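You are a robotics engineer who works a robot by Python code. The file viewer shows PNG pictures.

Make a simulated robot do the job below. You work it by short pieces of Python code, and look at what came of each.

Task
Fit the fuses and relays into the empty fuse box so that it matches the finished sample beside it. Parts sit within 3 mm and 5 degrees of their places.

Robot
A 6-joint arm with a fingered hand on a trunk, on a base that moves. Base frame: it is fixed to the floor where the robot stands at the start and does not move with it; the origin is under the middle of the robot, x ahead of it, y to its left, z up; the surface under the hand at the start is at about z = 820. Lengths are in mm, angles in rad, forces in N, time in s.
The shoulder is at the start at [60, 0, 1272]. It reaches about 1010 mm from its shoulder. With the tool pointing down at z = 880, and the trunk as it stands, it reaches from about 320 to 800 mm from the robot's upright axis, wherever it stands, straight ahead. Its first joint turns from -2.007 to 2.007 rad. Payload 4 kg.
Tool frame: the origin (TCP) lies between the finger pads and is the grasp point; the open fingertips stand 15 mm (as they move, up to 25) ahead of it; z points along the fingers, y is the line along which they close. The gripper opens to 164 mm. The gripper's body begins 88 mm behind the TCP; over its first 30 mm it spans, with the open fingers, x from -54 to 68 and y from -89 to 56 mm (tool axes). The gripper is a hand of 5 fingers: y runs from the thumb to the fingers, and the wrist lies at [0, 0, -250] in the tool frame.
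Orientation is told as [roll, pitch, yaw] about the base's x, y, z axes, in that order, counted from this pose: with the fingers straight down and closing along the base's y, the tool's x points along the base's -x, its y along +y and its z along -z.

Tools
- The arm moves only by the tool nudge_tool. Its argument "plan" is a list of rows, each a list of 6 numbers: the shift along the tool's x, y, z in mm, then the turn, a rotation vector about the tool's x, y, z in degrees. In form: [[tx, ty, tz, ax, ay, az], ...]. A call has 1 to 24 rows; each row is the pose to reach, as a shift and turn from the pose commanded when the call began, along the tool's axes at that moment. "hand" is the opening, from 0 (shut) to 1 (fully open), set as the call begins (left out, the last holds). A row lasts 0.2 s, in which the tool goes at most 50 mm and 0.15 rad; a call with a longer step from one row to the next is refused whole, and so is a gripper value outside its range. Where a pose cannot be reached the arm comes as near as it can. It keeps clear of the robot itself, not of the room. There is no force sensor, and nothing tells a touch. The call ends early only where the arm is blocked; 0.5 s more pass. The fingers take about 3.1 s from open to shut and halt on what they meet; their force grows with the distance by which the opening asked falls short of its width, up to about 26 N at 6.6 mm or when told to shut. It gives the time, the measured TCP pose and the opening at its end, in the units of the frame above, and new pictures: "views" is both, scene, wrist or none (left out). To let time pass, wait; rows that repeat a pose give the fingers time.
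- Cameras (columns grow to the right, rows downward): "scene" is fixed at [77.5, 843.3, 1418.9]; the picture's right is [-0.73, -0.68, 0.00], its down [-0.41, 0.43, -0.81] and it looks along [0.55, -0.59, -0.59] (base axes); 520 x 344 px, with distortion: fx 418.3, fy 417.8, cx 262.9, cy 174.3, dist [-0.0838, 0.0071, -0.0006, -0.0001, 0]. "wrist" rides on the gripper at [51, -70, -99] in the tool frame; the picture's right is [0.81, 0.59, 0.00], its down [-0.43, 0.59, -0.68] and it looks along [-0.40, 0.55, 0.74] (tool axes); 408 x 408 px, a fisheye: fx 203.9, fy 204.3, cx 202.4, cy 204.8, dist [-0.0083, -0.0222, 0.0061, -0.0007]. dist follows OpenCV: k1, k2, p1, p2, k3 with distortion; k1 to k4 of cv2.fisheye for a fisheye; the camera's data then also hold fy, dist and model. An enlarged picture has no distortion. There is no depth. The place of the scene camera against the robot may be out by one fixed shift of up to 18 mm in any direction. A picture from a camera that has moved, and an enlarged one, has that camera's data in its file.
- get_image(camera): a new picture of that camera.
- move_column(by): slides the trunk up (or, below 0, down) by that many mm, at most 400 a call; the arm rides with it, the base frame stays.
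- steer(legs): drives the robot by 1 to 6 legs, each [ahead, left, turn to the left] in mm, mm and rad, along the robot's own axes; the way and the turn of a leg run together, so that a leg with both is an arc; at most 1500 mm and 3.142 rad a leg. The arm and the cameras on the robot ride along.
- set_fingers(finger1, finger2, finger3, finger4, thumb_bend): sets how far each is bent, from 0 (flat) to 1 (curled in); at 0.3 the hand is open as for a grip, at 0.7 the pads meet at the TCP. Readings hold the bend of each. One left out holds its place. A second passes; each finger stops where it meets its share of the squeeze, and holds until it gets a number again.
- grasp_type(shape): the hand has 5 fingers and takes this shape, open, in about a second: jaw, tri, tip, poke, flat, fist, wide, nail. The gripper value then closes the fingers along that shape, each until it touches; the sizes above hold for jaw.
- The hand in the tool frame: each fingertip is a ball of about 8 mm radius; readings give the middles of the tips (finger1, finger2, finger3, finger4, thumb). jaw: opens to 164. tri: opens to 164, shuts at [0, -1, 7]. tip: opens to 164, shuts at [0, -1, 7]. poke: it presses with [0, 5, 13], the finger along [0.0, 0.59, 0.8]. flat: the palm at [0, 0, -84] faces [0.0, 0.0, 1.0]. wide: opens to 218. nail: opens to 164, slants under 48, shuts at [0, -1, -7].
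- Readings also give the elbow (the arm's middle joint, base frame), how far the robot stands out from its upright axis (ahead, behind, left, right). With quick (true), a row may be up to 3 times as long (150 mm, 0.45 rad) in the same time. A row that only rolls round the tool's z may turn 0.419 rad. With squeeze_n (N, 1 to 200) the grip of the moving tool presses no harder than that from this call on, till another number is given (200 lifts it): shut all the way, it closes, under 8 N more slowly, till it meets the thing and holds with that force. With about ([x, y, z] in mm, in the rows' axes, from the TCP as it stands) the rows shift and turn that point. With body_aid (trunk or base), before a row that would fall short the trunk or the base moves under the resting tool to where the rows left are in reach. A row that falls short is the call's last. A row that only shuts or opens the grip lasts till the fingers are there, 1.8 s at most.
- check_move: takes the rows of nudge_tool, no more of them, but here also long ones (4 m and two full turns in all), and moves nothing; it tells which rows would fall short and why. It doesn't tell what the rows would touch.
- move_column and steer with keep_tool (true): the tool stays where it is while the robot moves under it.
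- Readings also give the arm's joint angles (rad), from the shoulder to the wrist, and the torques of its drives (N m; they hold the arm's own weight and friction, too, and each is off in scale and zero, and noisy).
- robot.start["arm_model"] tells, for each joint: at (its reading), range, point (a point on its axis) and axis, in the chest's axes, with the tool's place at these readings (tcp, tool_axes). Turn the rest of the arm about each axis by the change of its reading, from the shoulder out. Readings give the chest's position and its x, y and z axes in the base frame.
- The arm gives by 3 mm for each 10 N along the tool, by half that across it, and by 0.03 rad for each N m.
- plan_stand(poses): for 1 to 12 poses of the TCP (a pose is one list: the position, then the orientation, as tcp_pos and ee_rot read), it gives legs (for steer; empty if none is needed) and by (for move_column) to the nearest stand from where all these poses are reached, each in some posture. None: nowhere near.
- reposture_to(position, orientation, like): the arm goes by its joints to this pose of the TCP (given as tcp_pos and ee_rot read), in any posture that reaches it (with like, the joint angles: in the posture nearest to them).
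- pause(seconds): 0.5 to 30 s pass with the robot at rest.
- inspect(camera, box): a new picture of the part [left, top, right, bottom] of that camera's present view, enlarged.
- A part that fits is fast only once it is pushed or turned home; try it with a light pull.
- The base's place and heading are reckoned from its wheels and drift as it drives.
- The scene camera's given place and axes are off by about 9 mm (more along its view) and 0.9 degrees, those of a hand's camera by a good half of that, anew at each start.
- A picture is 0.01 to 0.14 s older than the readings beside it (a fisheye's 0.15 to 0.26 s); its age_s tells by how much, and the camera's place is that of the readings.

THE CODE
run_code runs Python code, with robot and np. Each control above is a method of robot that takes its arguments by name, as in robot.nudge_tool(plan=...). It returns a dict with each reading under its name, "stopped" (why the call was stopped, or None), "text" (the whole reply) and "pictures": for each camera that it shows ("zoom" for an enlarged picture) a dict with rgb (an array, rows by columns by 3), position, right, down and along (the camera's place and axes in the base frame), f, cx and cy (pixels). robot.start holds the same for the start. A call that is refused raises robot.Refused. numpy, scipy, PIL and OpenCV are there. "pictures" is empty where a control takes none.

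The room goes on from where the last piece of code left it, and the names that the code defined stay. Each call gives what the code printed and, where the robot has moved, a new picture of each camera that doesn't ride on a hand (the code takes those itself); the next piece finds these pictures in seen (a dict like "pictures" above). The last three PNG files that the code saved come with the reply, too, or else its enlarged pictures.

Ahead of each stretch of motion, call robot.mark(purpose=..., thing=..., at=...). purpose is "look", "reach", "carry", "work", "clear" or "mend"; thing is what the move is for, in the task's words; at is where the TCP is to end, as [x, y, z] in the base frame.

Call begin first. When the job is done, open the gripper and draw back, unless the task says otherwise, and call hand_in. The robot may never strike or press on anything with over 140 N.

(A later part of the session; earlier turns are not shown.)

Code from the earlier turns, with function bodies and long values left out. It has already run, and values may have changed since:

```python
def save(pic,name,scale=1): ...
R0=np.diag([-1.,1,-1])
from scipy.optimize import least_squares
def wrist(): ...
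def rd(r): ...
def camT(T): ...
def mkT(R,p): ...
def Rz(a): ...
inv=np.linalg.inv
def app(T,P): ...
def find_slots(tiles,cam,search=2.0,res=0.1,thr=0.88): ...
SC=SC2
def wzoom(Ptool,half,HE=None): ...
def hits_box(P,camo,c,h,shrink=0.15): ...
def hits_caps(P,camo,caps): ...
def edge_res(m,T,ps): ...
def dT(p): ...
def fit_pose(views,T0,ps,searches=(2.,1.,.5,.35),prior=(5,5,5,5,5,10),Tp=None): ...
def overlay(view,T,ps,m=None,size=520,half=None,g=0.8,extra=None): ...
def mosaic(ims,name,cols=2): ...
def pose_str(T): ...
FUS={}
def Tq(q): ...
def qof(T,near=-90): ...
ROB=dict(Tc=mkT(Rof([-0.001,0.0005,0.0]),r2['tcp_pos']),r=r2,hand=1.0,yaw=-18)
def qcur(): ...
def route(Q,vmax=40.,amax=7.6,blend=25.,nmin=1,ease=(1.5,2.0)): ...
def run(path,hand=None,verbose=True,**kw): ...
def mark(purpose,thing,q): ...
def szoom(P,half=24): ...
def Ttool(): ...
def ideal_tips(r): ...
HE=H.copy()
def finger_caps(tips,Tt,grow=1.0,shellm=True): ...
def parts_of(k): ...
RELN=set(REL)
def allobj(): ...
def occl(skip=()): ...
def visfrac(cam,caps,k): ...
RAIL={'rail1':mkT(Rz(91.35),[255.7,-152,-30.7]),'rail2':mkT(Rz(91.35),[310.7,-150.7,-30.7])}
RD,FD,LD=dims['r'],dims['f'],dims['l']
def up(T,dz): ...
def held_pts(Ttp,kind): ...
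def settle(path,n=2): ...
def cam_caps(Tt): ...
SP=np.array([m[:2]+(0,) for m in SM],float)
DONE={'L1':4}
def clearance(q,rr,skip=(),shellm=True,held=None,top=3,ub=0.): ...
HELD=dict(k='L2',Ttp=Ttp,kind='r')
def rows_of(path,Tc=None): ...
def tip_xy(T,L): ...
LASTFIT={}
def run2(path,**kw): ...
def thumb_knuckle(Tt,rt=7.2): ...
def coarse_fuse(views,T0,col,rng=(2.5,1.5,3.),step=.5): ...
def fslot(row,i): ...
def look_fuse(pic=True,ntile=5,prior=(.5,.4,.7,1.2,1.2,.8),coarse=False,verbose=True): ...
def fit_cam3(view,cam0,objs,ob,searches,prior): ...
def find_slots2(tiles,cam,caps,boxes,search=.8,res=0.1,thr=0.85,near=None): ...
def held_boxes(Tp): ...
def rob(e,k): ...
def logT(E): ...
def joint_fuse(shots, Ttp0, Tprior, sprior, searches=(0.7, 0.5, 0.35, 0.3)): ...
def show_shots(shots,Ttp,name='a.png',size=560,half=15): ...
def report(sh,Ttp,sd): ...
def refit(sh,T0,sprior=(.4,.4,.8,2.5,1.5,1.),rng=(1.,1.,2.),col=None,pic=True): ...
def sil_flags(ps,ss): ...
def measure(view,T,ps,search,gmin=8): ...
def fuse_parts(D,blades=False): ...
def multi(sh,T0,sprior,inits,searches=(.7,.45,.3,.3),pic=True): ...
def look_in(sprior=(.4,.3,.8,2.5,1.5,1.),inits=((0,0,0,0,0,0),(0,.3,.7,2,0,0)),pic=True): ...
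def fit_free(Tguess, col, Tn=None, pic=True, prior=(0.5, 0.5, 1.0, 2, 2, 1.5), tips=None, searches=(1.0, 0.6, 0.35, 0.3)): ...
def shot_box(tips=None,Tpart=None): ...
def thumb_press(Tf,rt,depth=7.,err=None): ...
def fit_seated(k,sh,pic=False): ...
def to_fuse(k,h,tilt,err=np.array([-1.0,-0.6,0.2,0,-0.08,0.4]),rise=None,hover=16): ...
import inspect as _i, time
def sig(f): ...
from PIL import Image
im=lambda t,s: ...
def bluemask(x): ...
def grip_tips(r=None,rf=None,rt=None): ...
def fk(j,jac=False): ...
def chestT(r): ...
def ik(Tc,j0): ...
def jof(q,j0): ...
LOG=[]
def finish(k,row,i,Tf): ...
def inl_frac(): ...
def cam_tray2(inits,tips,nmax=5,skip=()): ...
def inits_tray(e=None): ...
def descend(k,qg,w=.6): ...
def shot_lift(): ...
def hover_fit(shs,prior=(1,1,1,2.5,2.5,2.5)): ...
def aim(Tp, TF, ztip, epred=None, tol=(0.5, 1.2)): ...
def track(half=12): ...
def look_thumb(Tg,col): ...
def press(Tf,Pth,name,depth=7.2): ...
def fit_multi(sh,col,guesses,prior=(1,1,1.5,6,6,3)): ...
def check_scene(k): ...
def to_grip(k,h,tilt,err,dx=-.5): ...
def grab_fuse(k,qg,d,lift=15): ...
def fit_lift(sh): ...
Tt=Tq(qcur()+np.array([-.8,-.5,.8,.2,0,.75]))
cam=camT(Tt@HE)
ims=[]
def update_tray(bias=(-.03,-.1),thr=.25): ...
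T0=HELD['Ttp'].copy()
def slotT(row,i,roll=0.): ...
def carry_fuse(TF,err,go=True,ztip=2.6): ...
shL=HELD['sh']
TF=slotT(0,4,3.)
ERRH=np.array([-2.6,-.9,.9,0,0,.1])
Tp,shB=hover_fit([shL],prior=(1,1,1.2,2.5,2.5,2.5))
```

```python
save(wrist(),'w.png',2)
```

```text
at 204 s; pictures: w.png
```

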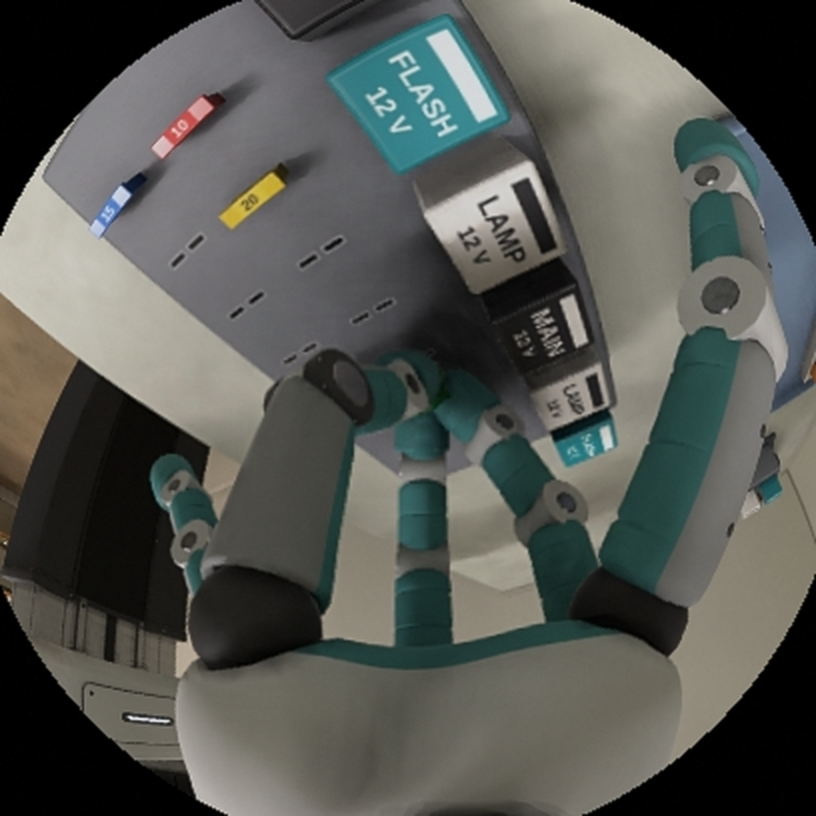

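```python
def shot_box(tips=None,Tpart=None):
    r=ROB['r']; Tt=Tq(qcur()+ROB['err']); cam=camT(Tt@HE); tips=grip_tips(r) if tips is None else tips; caps=finger_caps(tips,Tt,.7)
    part=(lambda Tn:Tn@HELD['Ttp']) if Tpart is None else (lambda Tn:Tpart)
    tiles=[wzoom(app(inv(Tt)@part(Tt),[4,0,1]),30,HE)]; cand=[]; Pp=part(Tt)[:3,3]
    for row in(0,1):
        for i in range(7):
            c=fslot(row,i)[:3,3]
            if (row,i) in DONE.values() or np.linalg.norm((c-Pp)[:2])<10: continue
            P=c+np.array([[4.75,0,0],[-4.75,0,0]]); hid=hits_caps(P,cam.o,caps+thumb_knuckle(Tt))
            for Tb,cc,h in occl(): hid|=hits_box(app(inv(Tb),P),app(inv(Tb),cam.o),cc,h,0)
            pc=app(inv(Tt@HE),c); ang=np.degrees(np.arccos(pc[2]/np.linalg.norm(pc)))
            if not hid.all() and ang<55: cand.append((np.linalg.norm(c-cam.o)*(1+.3*hid.sum()),c))
    for _,c in sorted(cand,key=lambda x:x[0])[:6]: tiles.append(wzoom(app(inv(Tt),c),30,HE))
    sc=sorted([(-(lambda f,d:f/d if f>0.3 and d<220 else 0)(*visfrac(cam,caps,k)),k) for k in DONE]); use=[k for s,k in sc if s<0][:6]
    for k in use:
        c=app(allobj()[k],[0,0,14 if k in RELN else 6]); tiles.append(wzoom(app(inv(Tt),c),max(30,204*(23 if k in RELN else 14)/np.linalg.norm(c-cam.o)),HE))
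    objs=[(allobj()[k],parts_of(k)) for k in use]; c2=cam
    ob=[o for o in find_slots(tiles,c2,search=2.8,thr=.93)]
    c2=fit_cam3(dict(cam=c2,tiles=tiles,fmax=1224,caps=caps),cam,objs,ob,(2.,1.,.6),(.25,1.5)); Tn=c2.T()@inv(HE)
    caps=finger_caps(tips,Tn,.5); Tp=part(Tn); boxes=occl()+held_boxes(Tp); ob=find_slots(tiles,c2,search=.8,thr=.93)
    ob+=[o for o in find_slots2(tiles,c2,caps,boxes,near=(Tp[:3,3],45)) if o[0] not in [x[0] for x in ob]]
    c2=fit_cam3(dict(cam=c2,tiles=tiles,fmax=1224,caps=caps),cam,objs,ob,(.5,),(.25,1.5)); Tn=c2.T()@inv(HE)
    st_=[szoom(app(part(Tn),[0,0,4]),22)]
    obs_=find_slots2(st_,SC,caps+cam_caps(Tn),boxes); sh=np.sum([SC.n(SP[o[0]])-o[1] for o in obs_],0)/(len(obs_)+1) if len(obs_)>0 else np.zeros(2)
    print('  slots',len(ob),use,LASTFIT['s'],'scene slots',len(obs_),np.round(sh*750,2),'hand',np.round(qof(Tn,ROB['yaw'])-qcur(),2))
    out=dict(Tn=Tn,vw=dict(cam=c2,tiles=tiles,fmax=1224,boxes=occl(),zmin=.1),vs=dict(cam=SC.moved(np.r_[-sh[1],sh[0],0,0,0,0]),tiles=st_,boxes=occl(),zmin=.1),ob=ob,objs=objs,use=use,T0=Tt,s0=[1.2,1.2,1.5,.25,.25,.25],tips=tips)
    return out
def cp_sh(sh): return dict(sh,vw=dict(sh['vw']),vs=dict(sh['vs']),Tn=sh['Tn'].copy())
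def score_sh(shs,Ttp):
    ps=fuse_parts(FD,True); return sum(np.exp(-.5*(edge_res(m,s['Tn']@Ttp,ps)/1.3)**2).sum()-.25*m['tried'].sum() for s in shs for m in(s['ms'],s['mw']))
def multi2(shs,T0,sprior,inits,searches=(.8,.5,.35,.3)):
    res=[]
    for p in inits:
        s2=[cp_sh(s) for s in shs]; Ttp,sd=joint_fuse(s2,T0@dT(np.array(p,float)),T0,sprior,searches); res.append((score_sh(s2,Ttp)-.5*np.sum((logT(inv(T0)@Ttp)/np.array(sprior))**2),Ttp,sd,s2))
    res.sort(key=lambda x:-x[0])
    for x in res[:4]: print('   %.1f'%x[0],pose_str(mkT(R0,[0,0,0])@x[1]),[s['inl'] for s in x[3]])
    sc,Ttp,sd,s2=res[0]; HELD['Ttp']=Ttp; HELD['sh']=s2[-1]; HELD['shs']=s2; return report(s2[-1],Ttp,sd)
LOG.pop(); shB=shot_box(); T0=HELD['Ttp'].copy(); T0[:3,3]=[-.8,-1.83,12.42]
t0=time.time(); Tp=multi2([shL,shB],T0,[1,1,1.2,3,3,3],[(0,0,0,0,0,0),(0,.5,-.9,0,0,0),(0,-.5,.9,0,0,0),(-.7,0,0,0,0,0),(0,0,0,-3,0,2),(0,0,0,0,0,3)]); print(time.time()-t0)
show_shots(HELD['shs'],HELD['Ttp'])
```

```text
slots 8 ['yellow2', 'L2', 'F2', 'blue3', 'M1', 'red1'] ['72/85', '154/154', '89/103', '50/87', '90/120', '40/81', 'slot rms 0.69'] scene slots 7 [0.06 0.  ] hand [-2.24 -1.44  1.44 -0.03  0.02  0.14]
   39.9 p=[  0.47  -1.93 -11.45] yaw=179.11 pitch=1.53 roll=13.61 ['41/41 32/33', '17/18 24/32']
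   37.5 p=[  0.42  -1.73 -11.69] yaw=179.84 pitch=0.90 roll=13.74 ['40/40 32/32', '14/15 19/25']
   23.8 p=[  1.07  -2.41 -11.94] yaw=172.40 pitch=4.66 roll=14.76 ['28/38 27/31', '15/16 19/29']
   22.8 p=[  0.16  -3.21 -10.84] yaw=174.07 pitch=2.04 roll=15.00 ['33/43 29/43', '27/39 22/40']
  in hand p=[  0.47  -1.93 -11.45] yaw=179.11 pitch=1.53 roll=13.61 [0.06 0.15 0.11 0.4  0.33 0.57] 17/18 24/32
  part p=[-47.32 -28.7   10.61] yaw=3.55 pitch=1.66 roll=3.44 tips [[-42.79, -28.03, 3.99], [-52.27, -28.62, 4.27]] true-cmd [-2.22 -1.42  1.49 -0.03 -0.01  0.15]
38.078163862228394
at 204 s; pictures: a.png
```

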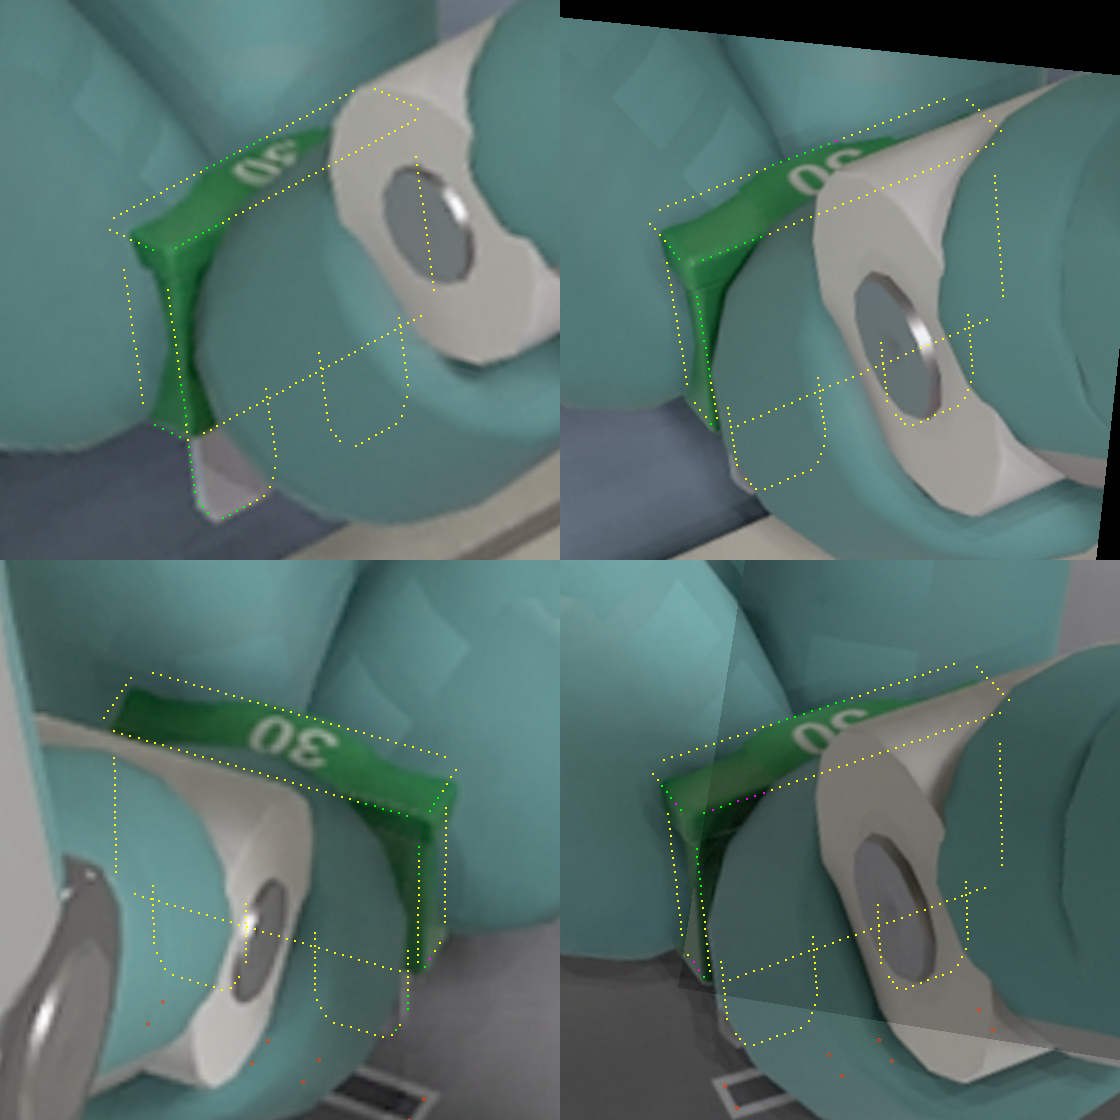

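```python
a=shL['vw']['tiles'][0]; b=wzoom([4,0,14],24,HE)
G_=lambda t,g=.6:Image.fromarray((255*(t['rgb']/255.)**g).astype(np.uint8)).crop((100,60,340,300)).resize((600,600),Image.BICUBIC)
d=np.clip(128+3*(b['rgb'].astype(float)-a['rgb']),0,255).astype(np.uint8)
mosaic([G_(a),G_(b)],'a.png',2)
```

```text
at 204 s; pictures: a.png
```

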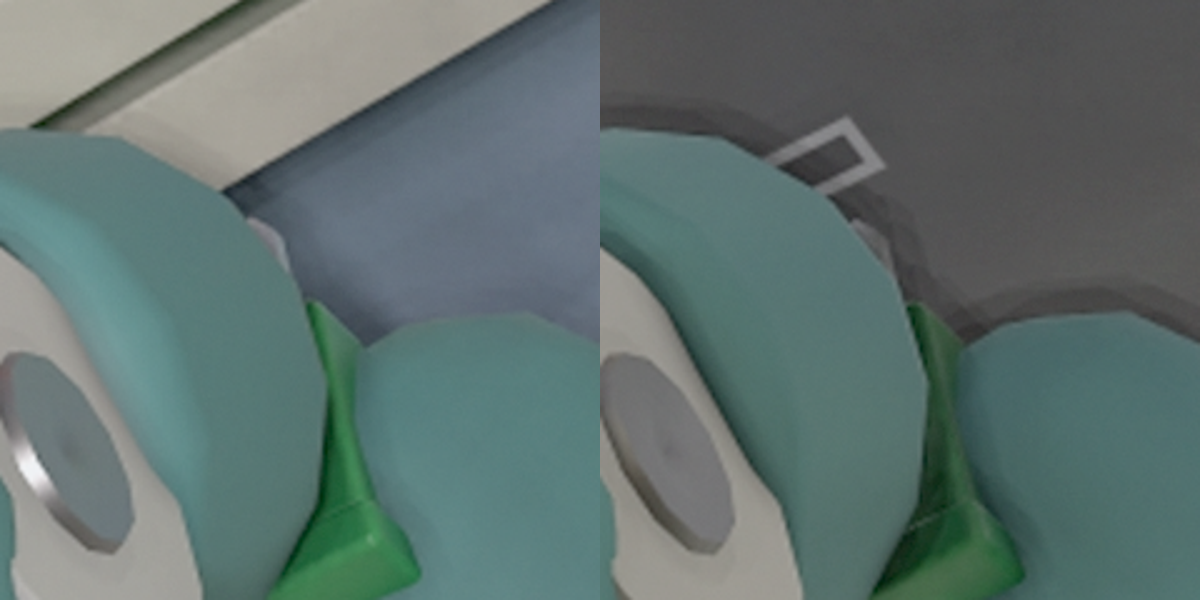

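```python
shs=HELD['shs']; LOG.append(('box',qcur(),ROB['err'].copy()))
qn=aim(Tp,TF,1.3,[-1.8,-1.0,1.2],tol=(.5,2.)); qn[3]-=.5; print(np.round(qn-qcur(),2))
run(settle(route([qcur(),qn],vmax=5,ease=(1,1),nmin=2),4)); ROB['err'][:3]=[-1.8,-1.0,1.2]
def look2(prev,sprior=(.3,.3,.4,1,1,1.2),inits=((0,0,0,0,0,0),(0,.3,-.5,0,0,0),(0,-.3,.5,0,0,0)),half=12):
    sh=shot_box(); Tp=multi2(prev+[sh],HELD['Ttp'],sprior,inits,searches=(.6,.4,.3)); LOG.append(('box',qcur(),ROB['err'].copy())); show_shots([HELD['sh']],HELD['Ttp'],half=half,size=600); return Tp
Tp=look2(shs[:1])
```

```text
[-1.11 -0.21 -2.54 -4.19  0.    0.  ]
t=205.5 rows=6 cmd [ -45.69  -27.33   18.2  -179.44  -10.15   -0.67] read-cmd [-0.79  0.17  0.43  0.26  0.18  0.07] w 100.8
  slots 9 ['L2', 'yellow2', 'F2', 'blue3', 'red1', 'M1'] ['154/154', '66/83', '77/103', '50/88', '52/86', '76/121', 'slot rms 0.68'] scene slots 6 [0.03 0.08] hand [-1.44 -0.66  1.27  0.32  0.28  0.16]
   48.6 p=[  0.39  -1.85 -11.5 ] yaw=179.95 pitch=0.37 roll=13.80 ['44/44 29/32', '27/28 25/27']
   48.2 p=[  0.37  -1.83 -11.53] yaw=-179.97 pitch=0.28 roll=13.82 ['44/44 29/32', '27/28 24/26']
   33.3 p=[  0.45  -2.27 -11.68] yaw=179.87 pitch=0.68 roll=12.76 ['47/48 22/27', '22/24 13/18']
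  in hand p=[  0.39  -1.85 -11.5 ] yaw=179.95 pitch=0.37 roll=13.80 [0.05 0.1  0.08 0.35 0.28 0.48] 27/28 25/27
  part p=[-47.44 -28.14   7.81] yaw=0.79 pitch=0.00 roll=3.93 tips [[-42.7, -27.63, 1.33], [-52.2, -27.76, 1.33]] true-cmd [-1.43 -0.66  1.27  0.32  0.28  0.17]
at 206 s; pictures: scene, a.png
```

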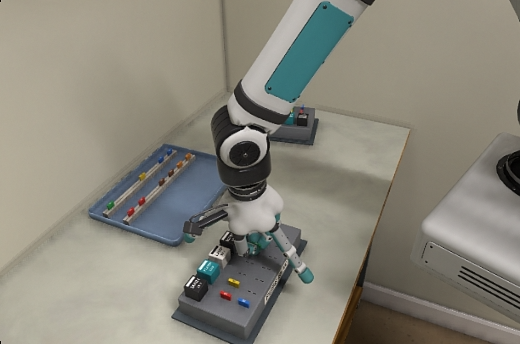

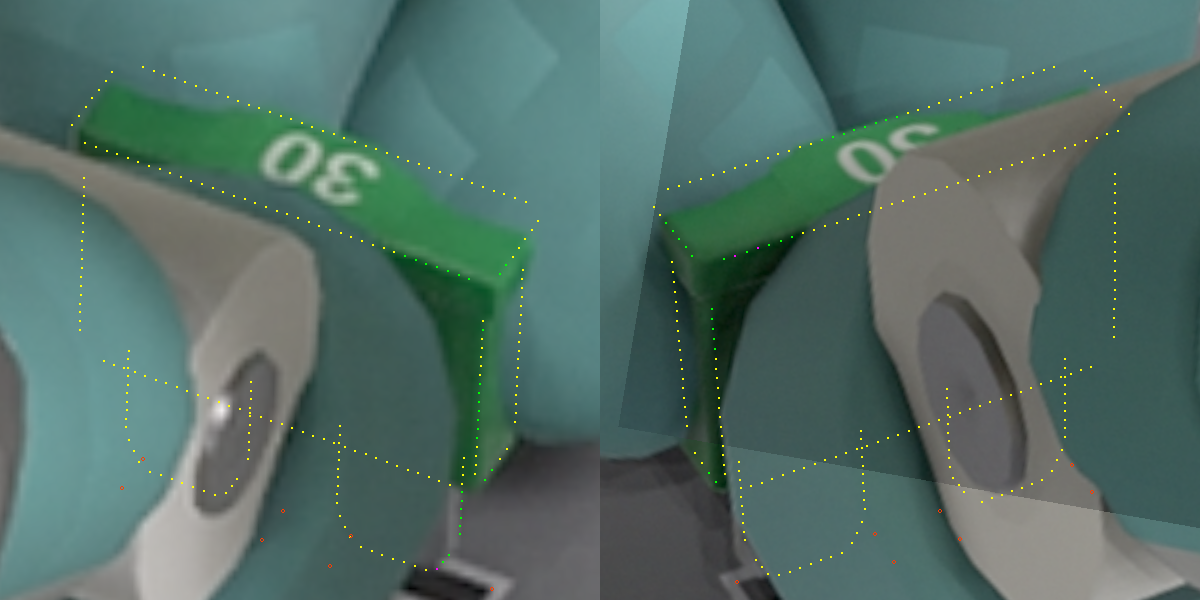

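```python
def enter(Tp,TF,zf=3.1,gain=.9):
    tip=app(Tp,[0,0,-6.5]); c=(TF[:2,3]-tip[:2])*gain; q0=qcur(); ROB['e0']=min(ROB['err'][2],1.)
    dz=-(Tp[2,3]-zf)-.5-2.7; ax=Tp[:3,2]; lean=-ax[1]/ax[2]*(6.5-zf)*.5
    mark('work',HELD['name'],np.r_[(q0+ROB['err'])[:2]+c,q0[2]+ROB['err'][2]+dz+2.7])
    S=(.06,.2,.45,.72,.93,1); path=np.array([q0+[c[0],c[1]+lean*max(0,s-.25)/.75,dz*s,0,0,0] for s in S]); print('  ',np.round(c,2),round(dz,2))
    r=run(settle(path,3)); print(r['fingertips'],r['joint torques'])
    ROB['err'][2]=.5*(qof(Ttool(),ROB['yaw'])-qcur())[2]+.5*(ROB['err'][2]+2.7)
    Tp=look2([],sprior=(.3,.3,.6,1.5,1.2,1),inits=((0,0,0,0,0,0),(0,0,.6,0,0,0))); return Tp
Tp=enter(Tp,TF)
```

```text
[-0.5  -0.27] -7.91
t=207.4 rows=9 cmd [ -46.19  -27.48   10.28 -179.44  -10.15   -0.67] read-cmd [-0.48  0.39  4.65  0.26  0.18  0.07] w 100.8
[[110.9, -35.6, -10.4], [5.3, 6.8, 7.3], [-5.3, 7.0, 7.1], [-107.9, -34.7, -7.3], [0.2, -5.9, 4.1]] [2.54, -18.05, -0.4, -5.85, 0.08, -0.16, -0.11]
  slots 9 ['L2', 'yellow2', 'F2', 'blue3', 'M1', 'red1'] ['154/154', '75/84', '83/103', '48/88', '67/119', '46/86', 'slot rms 0.49'] scene slots 6 [ 0.06 -0.01] hand [-1.5  -0.46  4.8   0.35  0.27  0.15]
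   24.9 p=[  0.36  -1.72 -10.94] yaw=179.62 pitch=0.05 roll=15.14 ['33/34 24/27']
   16.2 p=[  0.37  -1.73 -10.9 ] yaw=179.60 pitch=0.11 roll=15.04 ['25/25 22/24']
  in hand p=[  0.36  -1.72 -10.94] yaw=179.62 pitch=0.05 roll=15.14 [0.07 0.15 0.09 0.58 0.38 0.54] 33/34 24/27
  part p=[-47.98 -28.13   4.02] yaw=0.55 pitch=-0.38 roll=5.26 tips [[-43.2, -27.49, -2.43], [-52.69, -27.58, -2.49]] true-cmd [-1.5  -0.46  4.8   0.35  0.27  0.15]
at 207 s; pictures: scene, a.png
```

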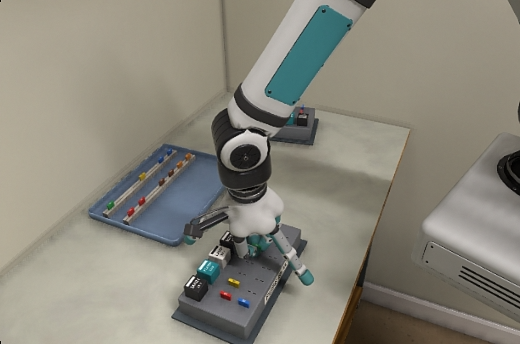

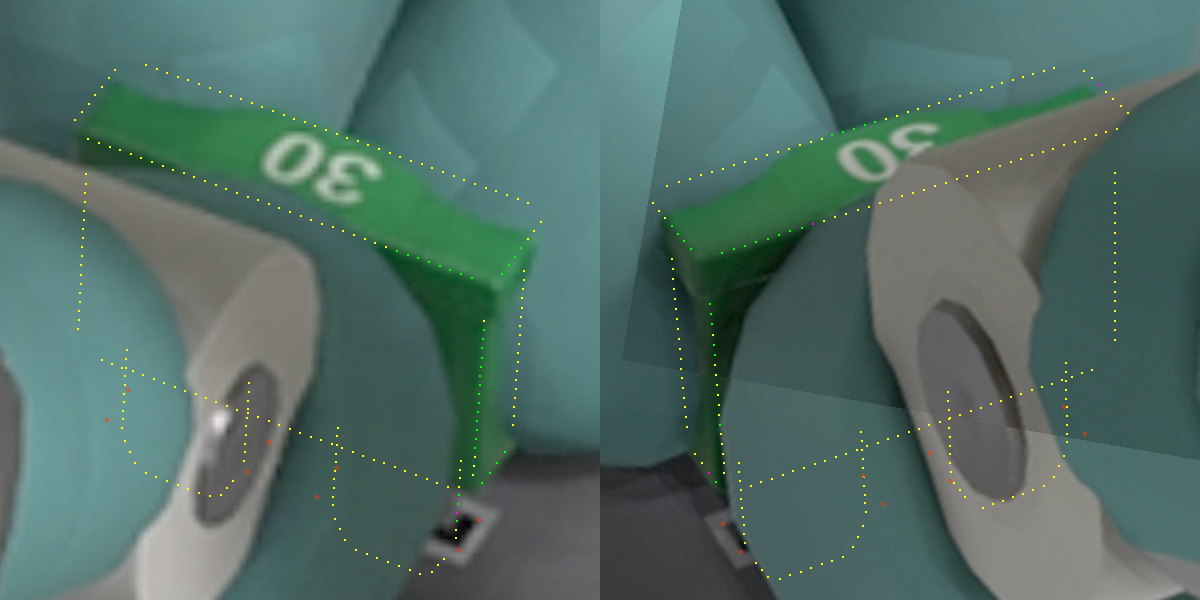

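```python
q0=qcur(); ld=ROB['err'][2]-ROB['e0']
run([q0+[0,-.1,-1.0,0,0,0],q0+[0,-.1,-1.5,0,0,0],q0+[0,-.1,-1.5,0,0,0],q0+[0,-.1,.5,0,0,0],q0+[0,-.1,ld-1.1,0,0,0]])
mark('clear',HELD['name'],qcur()+[0,0,17,0,0,0])
r=robot.set_fingers(finger2=.665,finger3=.665,thumb_bend=.672); ROB['r']=rd(r); print(r['fingertips'],r['bend'])
ROB['err'][2]=1.5
Tf,shF=fit_free(up(fslot(0,4),3.2)@dT(np.array([0,0,0,4,0,0.])),'green',prior=(.5,.5,1.,5,2,1.5),searches=(1.5,1.,.6,.35,.3))
```

```text
t=208.6 rows=5 cmd [ -46.19  -27.58   12.99 -179.44  -10.15   -0.67] read-cmd [-0.61  0.43  1.94  0.38  0.18  0.05] w 100.8
[[110.9, -35.6, -10.4], [8.7, 13.5, 7.9], [-8.9, 12.8, 8.5], [-115.7, -38.2, -14.1], [-0.5, -4.3, 4.3]] [0.06, 0.65, 0.65, 0.0, 0.72]
  slots 9 ['L2', 'yellow2', 'F2', 'blue3', 'M1', 'red1'] ['151/154', '71/84', '77/103', '46/88', '78/119', '47/86', 'slot rms 0.70'] scene slots 6 [ 0.05 -0.02] hand [-1.77  0.29  1.84  0.38  0.3   0.13]
  fuse p=[-48.45 -27.61   2.56] yaw=-3.35 pitch=-0.38 roll=19.38 [37, 54] [37, 36] [0.05 0.1  0.05 0.66 0.28 0.84] true-cmd [-1.77  0.29  1.84  0.38  0.3   0.13]
at 210 s; pictures: scene, a.png
```

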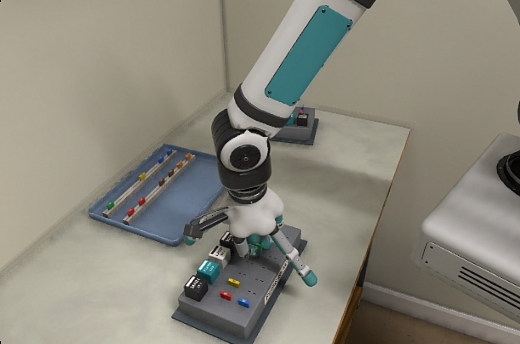

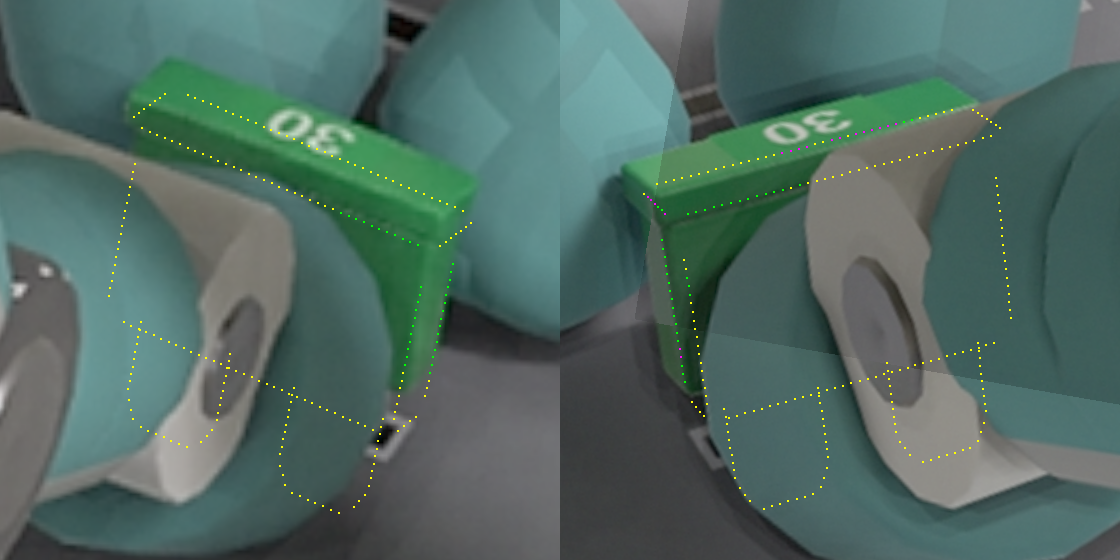

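```python
mark('mend',HELD['name'],qcur()+ROB['err'])
r=robot.set_fingers(thumb_bend=.66); ROB['r']=rd(r); print(r['fingertips'],r['bend'],np.round(qof(Ttool(),ROB['yaw'])-qcur(),2))
ROB['err']=np.array([-1.6,-1.,2.3,.35,.2,.13]); tips=ideal_tips(ROB['r'])
Tg=up(fslot(0,4),3.4); shF=shot_box(tips,Tg); Tn=shF['Tn']; ROB['err']=qof(Tn,ROB['yaw'])-qcur()
def set_caps(sh,tips):
    Tn=sh['Tn']; caps=finger_caps(tips,Tn,.5)+thumb_knuckle(Tn,-tips[4,1]); sh['vw']['caps']=caps; sh['vs']['caps']=caps+cam_caps(Tn)
set_caps(shF,tips)
G=[up(fslot(0,4),-2)@dT(np.array([0,0,0,ro,0,0.]))@mkT(np.eye(3),[0,0,2+z]) for z in(3,4.2) for ro in(0,6,12)]
Tf=fit_multi(shF,'green',G)
```

```text
[[110.9, -35.6, -10.4], [8.3, 11.9, 6.6], [-9.3, 12.0, 7.5], [-118.2, -37.9, -16.3], [-0.1, -8.4, 4.8]] [0.06, 0.67, 0.66, 0.0, 0.69] [-1.63  1.81  2.54  0.33  0.41  0.12]
  slots 9 ['L2', 'yellow2', 'F2', 'blue3', 'M1', 'red1'] ['148/154', '71/84', '70/103', '49/88', '75/119', '46/85', 'slot rms 0.70'] scene slots 6 [ 0.03 -0.02] hand [-1.72  0.06  2.75  0.37  0.41  0.17]
   123 p=[-49.05 -27.47   5.11] yaw=-4.65 pitch=2.17 roll=5.80 [55, 84] [51, 72]
   123 p=[-49.05 -27.46   5.12] yaw=-4.69 pitch=2.22 roll=5.80 [57, 85] [52, 71]
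   119 p=[-47.78 -28.9    4.02] yaw=-0.29 pitch=-2.28 roll=4.87 [56, 90] [41, 78]
   117 p=[-47.78 -28.9    4.02] yaw=-0.24 pitch=-2.30 roll=4.90 [55, 90] [39, 78]
at 211 s; pictures: scene, a.png
```

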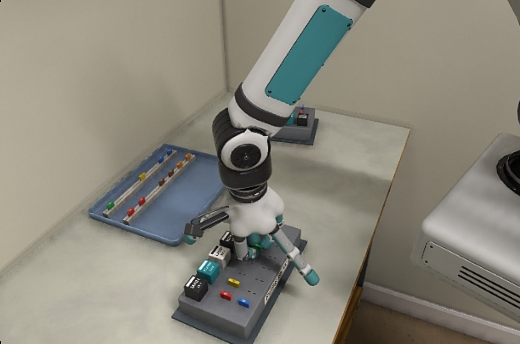

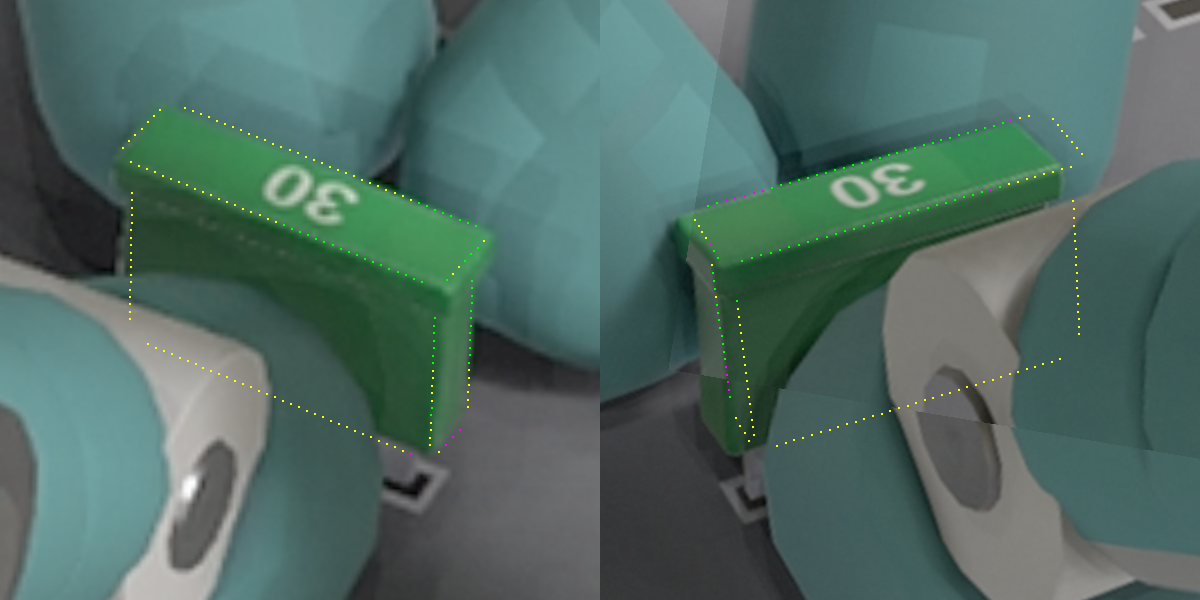

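```python
ERRS=np.array([-1.7,-.8,.7,0,.1,.1])
def nest_pose(TF,z,err):
    q=np.r_[0,0,0,-180.,0,0]; q[:3]=np.r_[TF[:2,3],z]-Tq(q)[:3,:3]@np.array([0,-1.,0]); return q-err
def rise_nest(TF,ztop):
    q0=qcur(); qn=nest_pose(TF,ztop+13.7+2.2,ERRS); qn[3]=q0[3]; a=q0.copy(); a[2]+=9; b=qn.copy()
    path=route([q0,a,b],vmax=7,amax=4,blend=[4],ease=(1.3,1.3)); print(np.round(path-q0,1).tolist())
    mark('reach',HELD['name'],qn+ERRS); r=run(path); print(r['fingertips'],r['bend'])
rise_nest(TF,16.2)
ROB['err']=ERRS.copy(); tips=ideal_tips(ROB['r']); shF=shot_box(tips,Tg); ROB['err']=qof(shF['Tn'],ROB['yaw'])-qcur(); set_caps(shF,tips)
G=[up(fslot(0,4),-2)@dT(np.array([0,0,0,ro,0,0.]))@mkT(np.eye(3),[0,0,2+z]) for z in(3.4,4.2) for ro in(-3,3)]
Tf=fit_multi(shF,'green',G)
```

```text
[[0.0, 0.0, 2.6, 0.0, 0.0, 0.0], [-0.0, -0.1, 9.0, 0.0, 1.1, 0.1], [-0.1, -0.3, 13.6, 0.0, 4.9, 0.3], [-0.1, -0.5, 17.0, 0.0, 8.6, 0.5], [-0.1, -0.6, 18.4, 0.0, 10.0, 0.6]]
t=212.9 rows=5 cmd [ -46.3   -28.2    31.4  -179.44   -0.1    -0.1 ] read-cmd [-2.06 -0.55  1.13  0.07 -0.08  0.15] w 99.0
[[110.9, -35.6, -10.4], [8.9, 13.2, 7.6], [-10.5, 12.8, 7.6], [-118.2, -37.9, -16.3], [0.1, -16.5, 7.9]] [0.06, 0.66, 0.66, 0.0, 0.66]
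  slots 8 ['L2', 'yellow2', 'red1', 'M1', 'blue3', 'F2'] ['122/122', '37/39', '41/88', '112/135', '46/88', '112/122', 'slot rms 0.49'] scene slots 8 [ 0.04 -0.01] hand [-1.53 -1.38 -0.03  0.1   0.02  0.18]
   132 p=[-47.72 -28.75   3.86] yaw=1.97 pitch=-4.30 roll=2.68 [56, 77] [56, 76]
   128 p=[-48.1  -28.31   4.46] yaw=-0.04 pitch=-2.12 roll=2.92 [59, 74] [57, 71]
   98 p=[-49.35 -27.11   5.94] yaw=-5.93 pitch=4.04 roll=3.20 [61, 66] [56, 42]
   64 p=[-49.15 -27.55   5.91] yaw=-5.48 pitch=3.67 roll=-14.44 [39, 39] [32, 32]
at 213 s; pictures: scene, a.png
```

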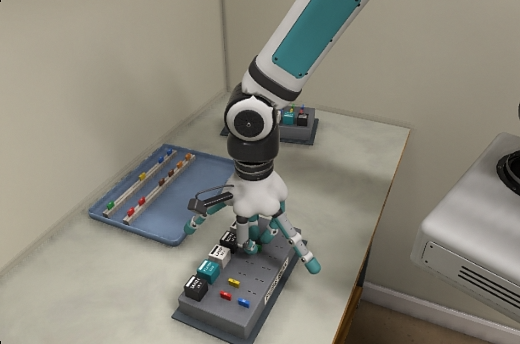

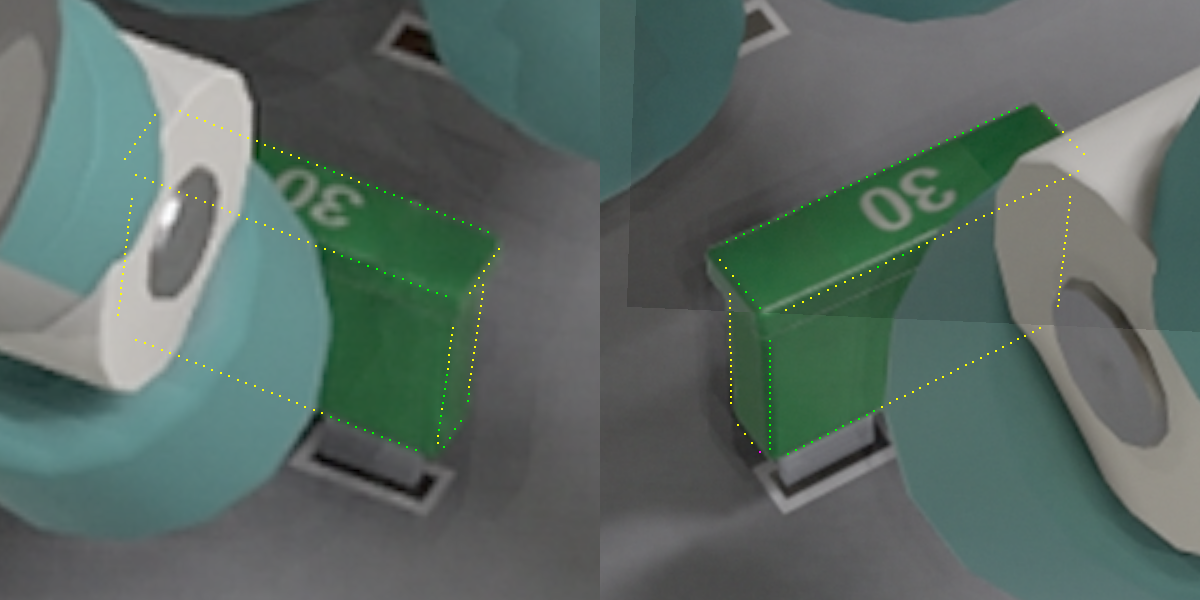

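```python
def nest_press(TF,zcmd=16.5,dxy=(0,0)):
    mark('work',HELD['name'],np.r_[(qcur()+ROB['err'])[:2],24.5])
    r=robot.set_fingers(finger2=.7,finger3=.7,thumb_bend=.7); ROB['r']=rd(r); print('  ',r['fingertips'],r['bend'])
    q0=qcur(); dz=zcmd-q0[2]; path=np.array([q0+[dxy[0],dxy[1],dz*s,0,0,0] for s in(.08,.25,.48,.72,.92,1)])
    r=run(settle(path,3)); print('  ',r['fingertips'],r['bend'],r['joint torques'])
    ROB['err'][2]=(qof(Ttool(),ROB['yaw'])-qcur())[2]
def look_nest(TF,col,zs=(-.7,1.)):
    tips=grip_tips(ROB['r']); Tg=up(TF,-.6); sh=shot_box(tips,Tg); ROB['err']=qof(sh['Tn'],ROB['yaw'])-qcur(); set_caps(sh,tips)
    print('  hand z %.2f'%sh['Tn'][2,3]); return fit_multi(sh,col,[up(TF,z) for z in zs],prior=(.3,.3,1.5,5,4,1.5)),sh
nest_press(fslot(0,4),dxy=(-.2,0))
Tf,shF=look_nest(fslot(0,4),'green')
```

```text
[[110.9, -35.6, -10.4], [6.9, 6.2, 8.4], [-6.7, 6.5, 7.9], [-118.2, -37.9, -16.3], [-0.1, -8.0, 7.6]] [0.06, 0.69, 0.68, 0.0, 0.7]
t=216.0 rows=9 cmd [ -46.5   -28.2    16.5  -179.44   -0.1    -0.1 ] read-cmd [-1.08 -0.07 -1.27  0.07 -0.14  0.15] w 99.8
   [[110.9, -35.6, -10.4], [5.9, 6.5, 6.7], [-5.8, 6.3, 6.1], [-118.2, -37.9, -16.3], [0.8, -10.1, 5.7]] [0.06, 0.69, 0.69, 0.0, 0.68] [1.2, -23.02, -0.68, -7.7, 0.34, 0.11, -0.14]
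  slots 7 ['L2', 'yellow2', 'red1', 'blue3', 'M1', 'F2'] ['122/122', '37/40', '39/88', '47/89', '115/133', '117/122', 'slot rms 0.75'] scene slots 8 [ 0.03 -0.02] hand [-1.62 -0.71  1.13  0.11 -0.03  0.17]
  hand z 17.63
   53 p=[-48.66 -26.62   1.11] yaw=-2.14 pitch=4.47 roll=9.96 [38, 19] [38, 15]
   51 p=[-48.67 -26.7    1.4 ] yaw=-3.23 pitch=3.24 roll=7.41 [36, 19] [35, 16]
at 216 s; pictures: scene, a.png
```

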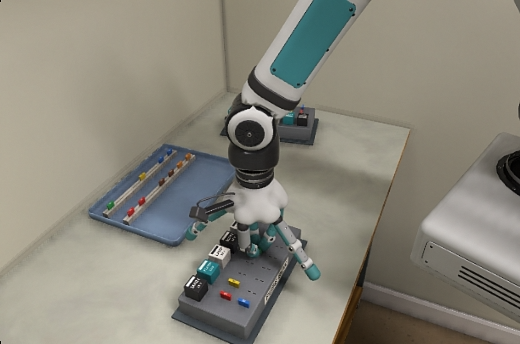

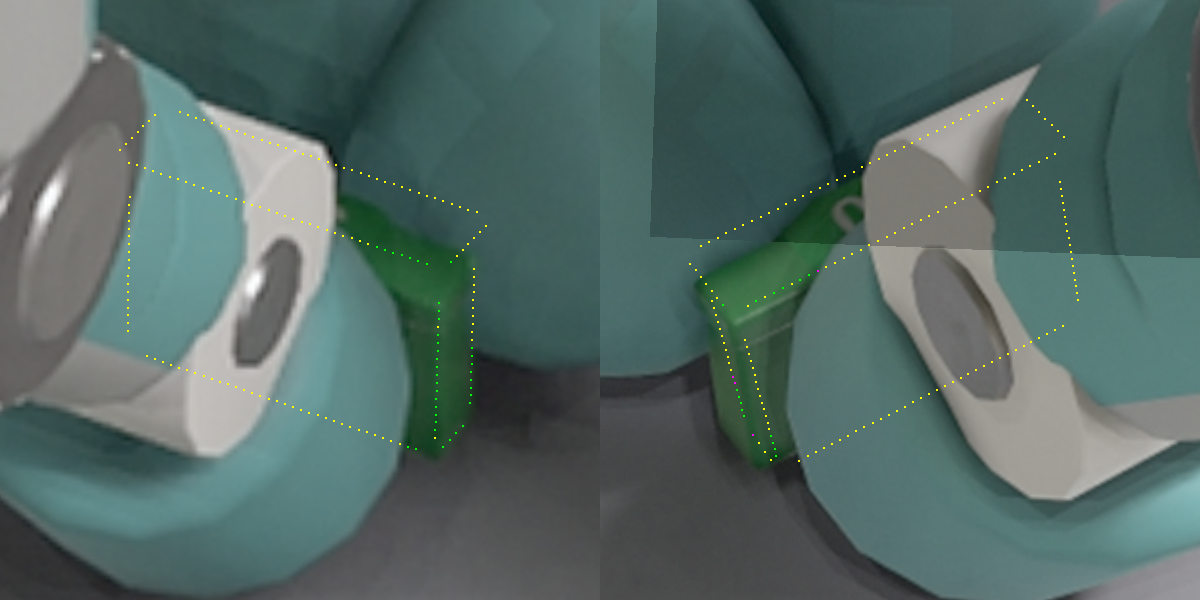

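```python
G=[up(fslot(0,4),z)@dT(np.array([0,0,0,ro,0,0.])) for z in(-.7,0,.7) for ro in(0,4)]
Tf=fit_multi(shF,'green',G,prior=(.1,.1,1,3,1,.5))
```

```text
55 p=[-47.88 -27.82  -0.05] yaw=0.01 pitch=0.38 roll=9.24 [36, 20] [36, 19]
   54 p=[-47.88 -27.86  -0.02] yaw=0.00 pitch=0.42 roll=8.57 [36, 18] [36, 18]
   53 p=[-47.93 -28.04  -0.03] yaw=-0.42 pitch=0.46 roll=-1.23 [33, 20] [33, 20]
   51 p=[-47.94 -28.01   0.02] yaw=-0.34 pitch=0.52 roll=-1.60 [33, 19] [33, 18]
at 216 s; pictures: a.png
```

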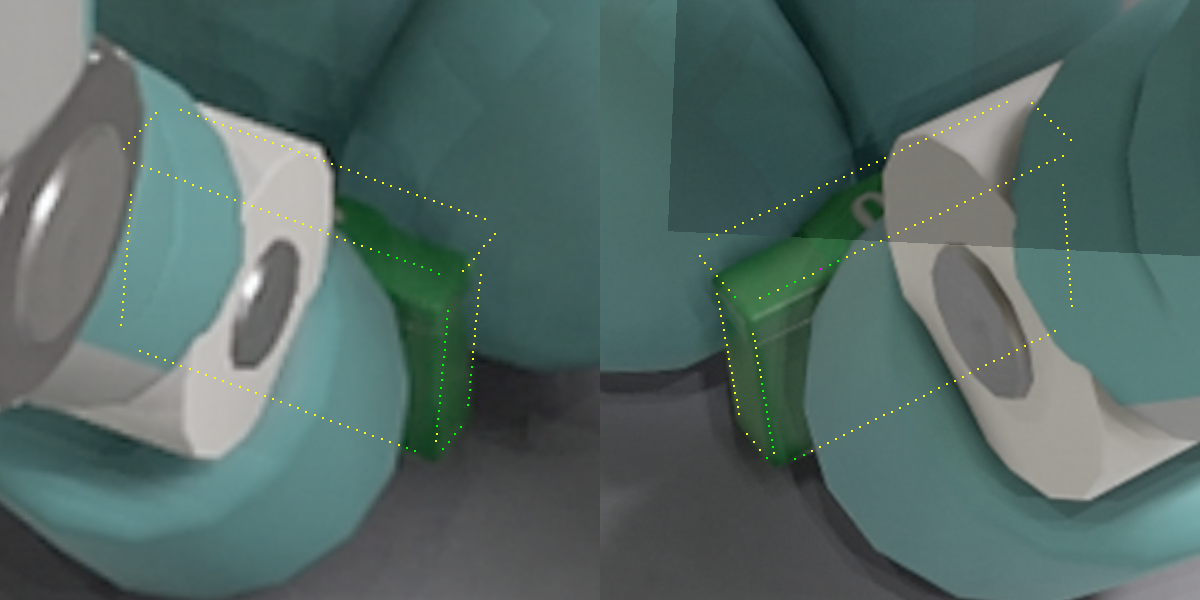

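```python
mark('clear',HELD['name'],qcur()+[0,0,35,0,0,0])
r=robot.set_fingers(finger2=.662,finger3=.662,thumb_bend=.662); ROB['r']=rd(r); print(r['fingertips'],r['bend'])
def look_free(TF,col,zs=(-.65,.5),rolls=(0,)):
    tips=ideal_tips(ROB['r']); tips[[1,2,4],2]=7.; sh=shot_box(tips,up(TF,zs[0])); ROB['err']=qof(sh['Tn'],ROB['yaw'])-qcur(); set_caps(sh,tips)
    return fit_multi(sh,col,[up(TF,z)@dT(np.array([0,0,0,ro,0,0.])) for z in zs for ro in rolls],prior=(.3,.3,1.5,3,3,1.5)),sh
Tf,shF=look_free(fslot(0,4),'green')
```

```text
[[110.9, -35.6, -10.4], [10.2, 13.7, 7.1], [-8.8, 13.5, 5.5], [-118.2, -37.9, -16.3], [-0.7, -16.2, 5.7]] [0.06, 0.66, 0.66, 0.0, 0.66]
  slots 6 ['L2', 'yellow2', 'red1', 'blue3', 'M1', 'F2'] ['122/122', '37/40', '47/88', '43/89', '99/133', '118/122', 'slot rms 0.50'] scene slots 7 [ 0.03 -0.02] hand [-1.59 -1.    0.68  0.12 -0.06  0.21]
   169 p=[-47.7  -28.01  -0.32] yaw=1.34 pitch=-1.18 roll=-0.71 [92, 87] [92, 77]
   163 p=[-47.74 -27.98  -0.26] yaw=1.25 pitch=-0.98 roll=-0.85 [93, 82] [93, 70]
at 217 s; pictures: scene, a.png
```

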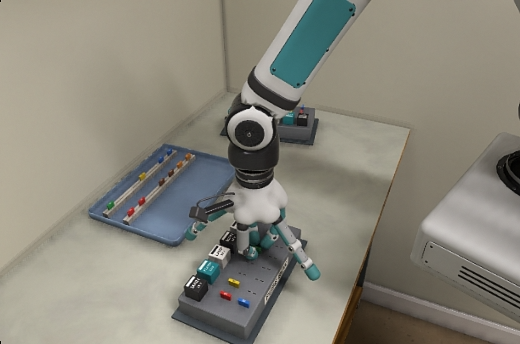

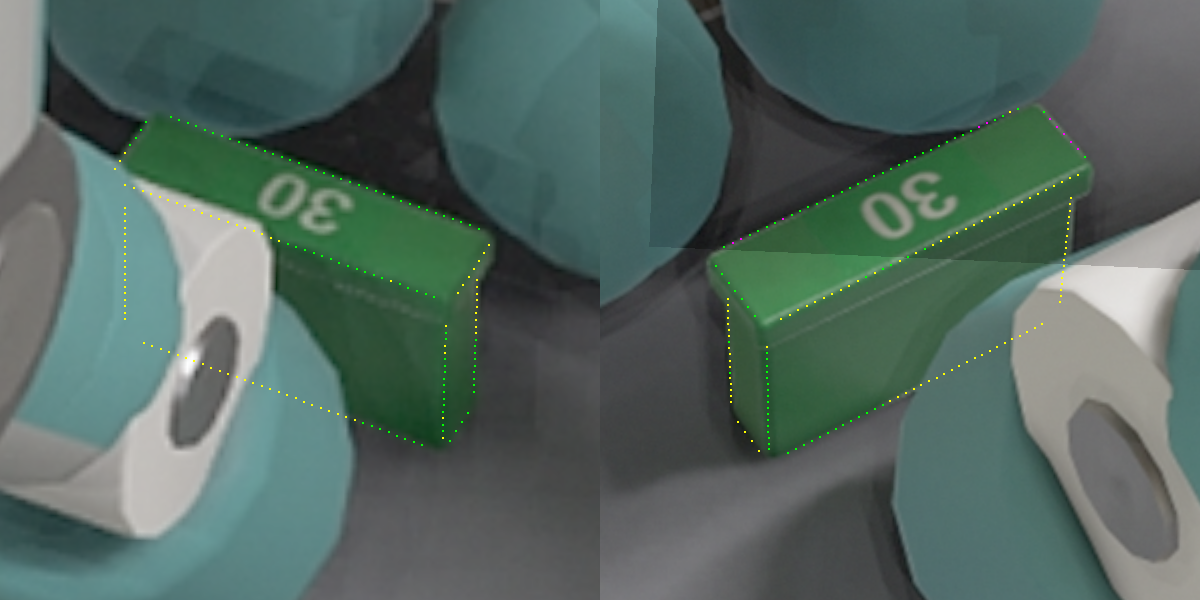

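```python
def cap_fit(T,col,sh,k=None,views='sw'):
    ps=fuse_parts(FD,True)[:2]; ps[0]['col']=col; ps[0]=dict(ps[0],skip=lambda ax,a,sa,b,sb: ax!=2)
    vs=dict(sh['vs'],tiles=[szoom(app(T,[0,0,6]),16)],boxes=occl((k,)),zmin=None); Tn=sh['Tn']
    vw=dict(sh['vw'],tiles=[wzoom(app(inv(Tn)@T,[0,0,6]),32,HE)],boxes=occl((k,)),zmin=None)
    T2,inf=fit_pose([v for v,c in((vs,'s'),(vw,'w')) if c in views],T,ps,searches=(.8,.5,.3),prior=(.3,.3,1.5,2,2,1.5))
    print('  ',k or col,'top',np.round(app(T2,[0,0,12.27]),2),pose_str(T2),inf['n'],inf['inl'],inf['sd'][:3]); return T2
for k in('red1','blue3','yellow2'): cap_fit(FUS[k],k[:-1],shF,k)
Tf=cap_fit(up(fslot(0,4),-.5),'green',shF)
```

```text
red1 top [-47.8   83.93  11.77] p=[-47.84  83.98  -0.5 ] yaw=0.03 pitch=0.20 roll=0.23 [141, 55] [140, 37] [0.03 0.06 0.02]
   blue3 top [-80.24  83.91  11.72] p=[-80.3   84.05  -0.55] yaw=0.00 pitch=0.27 roll=0.62 [135, 6] [134, 6] [0.05 0.08 0.03]
   yellow2 top [-48.05  55.95  11.76] p=[-48.08  56.02  -0.51] yaw=0.05 pitch=0.15 roll=0.36 [141, 39] [141, 39] [0.04 0.07 0.02]
   green top [-48.   -28.1   11.74] p=[-47.67 -28.1   -0.53] yaw=1.25 pitch=-1.52 roll=-0.04 [79, 74] [77, 69] [0.05 0.09 0.07]
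at 217 s; pictures: 1122_zoom.png, 1123_zoom.png, 1124_zoom.png
```

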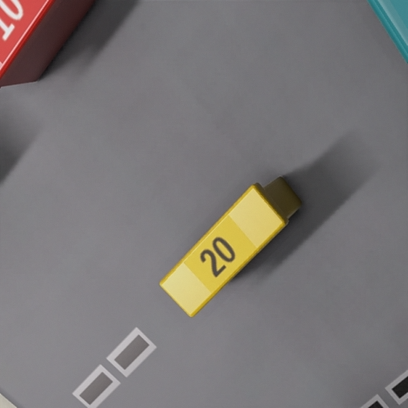

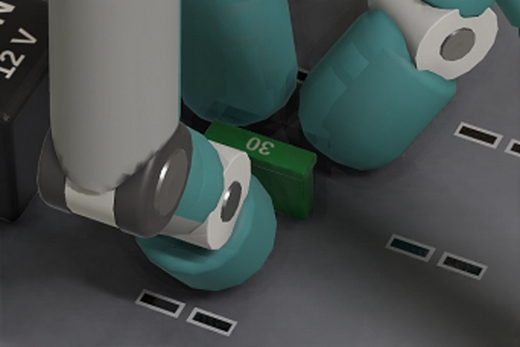

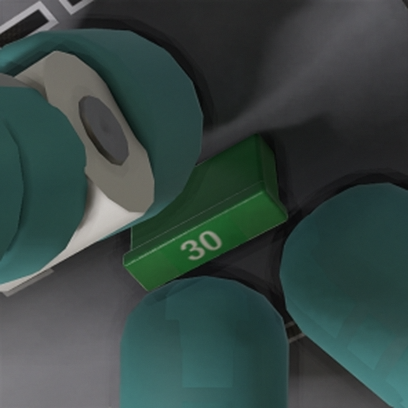

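```python
finish('green1',0,4,up(fslot(0,4),-.52))
for k in('red1','blue3','yellow2'): FUS[k]=up(fslot(*DONE[k]),-.52)
ROB['err']=ERRS.copy(); update_tray()
ERRN=np.array([-.9,-.5,.2,0,-.05,.45])
qg,d=to_grip('orange2',9.6,0.,ERRN,dx=-.3)
```

```text
t=217.9 rows=3 cmd [ -46.5   -28.2    52.   -179.44   -0.1    -0.1 ] read-cmd [-0.87 -2.02 -0.37  0.07 -0.08  0.04] w 98.7
  tray shift [-0.02  0.01  0.02] 10 max res 0.21
   orange2 in place [0.01 0.1  0.  ] [91] [88]
19 [(10.4, 'orange2'), (11.2, 'L1')] [(2.4, 'rail1'), (3.2, 'orange2'), (11.8, 'orange1')] every row is in reach
t=221.7 rows=19 cmd [ 258.91 -227.95  -14.03  -88.4     0.05   -0.45] read-cmd [-1.76 -1.12 -0.49  0.13 -0.28  0.21] w 18.6
   [[113.0, -37.1, -10.5], [9.9, 13.3, 6.1], [-8.8, 13.5, 5.5], [-113.0, -37.1, -11.1], [-0.5, -17.1, 6.6]] [-0.232, 1.189, 0.0, 0.871, -0.002, 1.075, -0.11]
   ['brown1', 'brown2', 'orange2', 'orange1', 'blue2'] ['64/74', '81/89', '73/74', '53/56', '32/48', '90/90', '81/81'] 0.93 1 true-cmd [-1.13 -1.32 -0.02  0.12 -0.19  0.45]
   orange2 in place [ 0.03  0.04 -0.  ] [81] [79]
  off the planned grip [-0.23 -0.82 -0.22  0.12 -0.14 -0.  ]
at 222 s; pictures: scene, a.png
```

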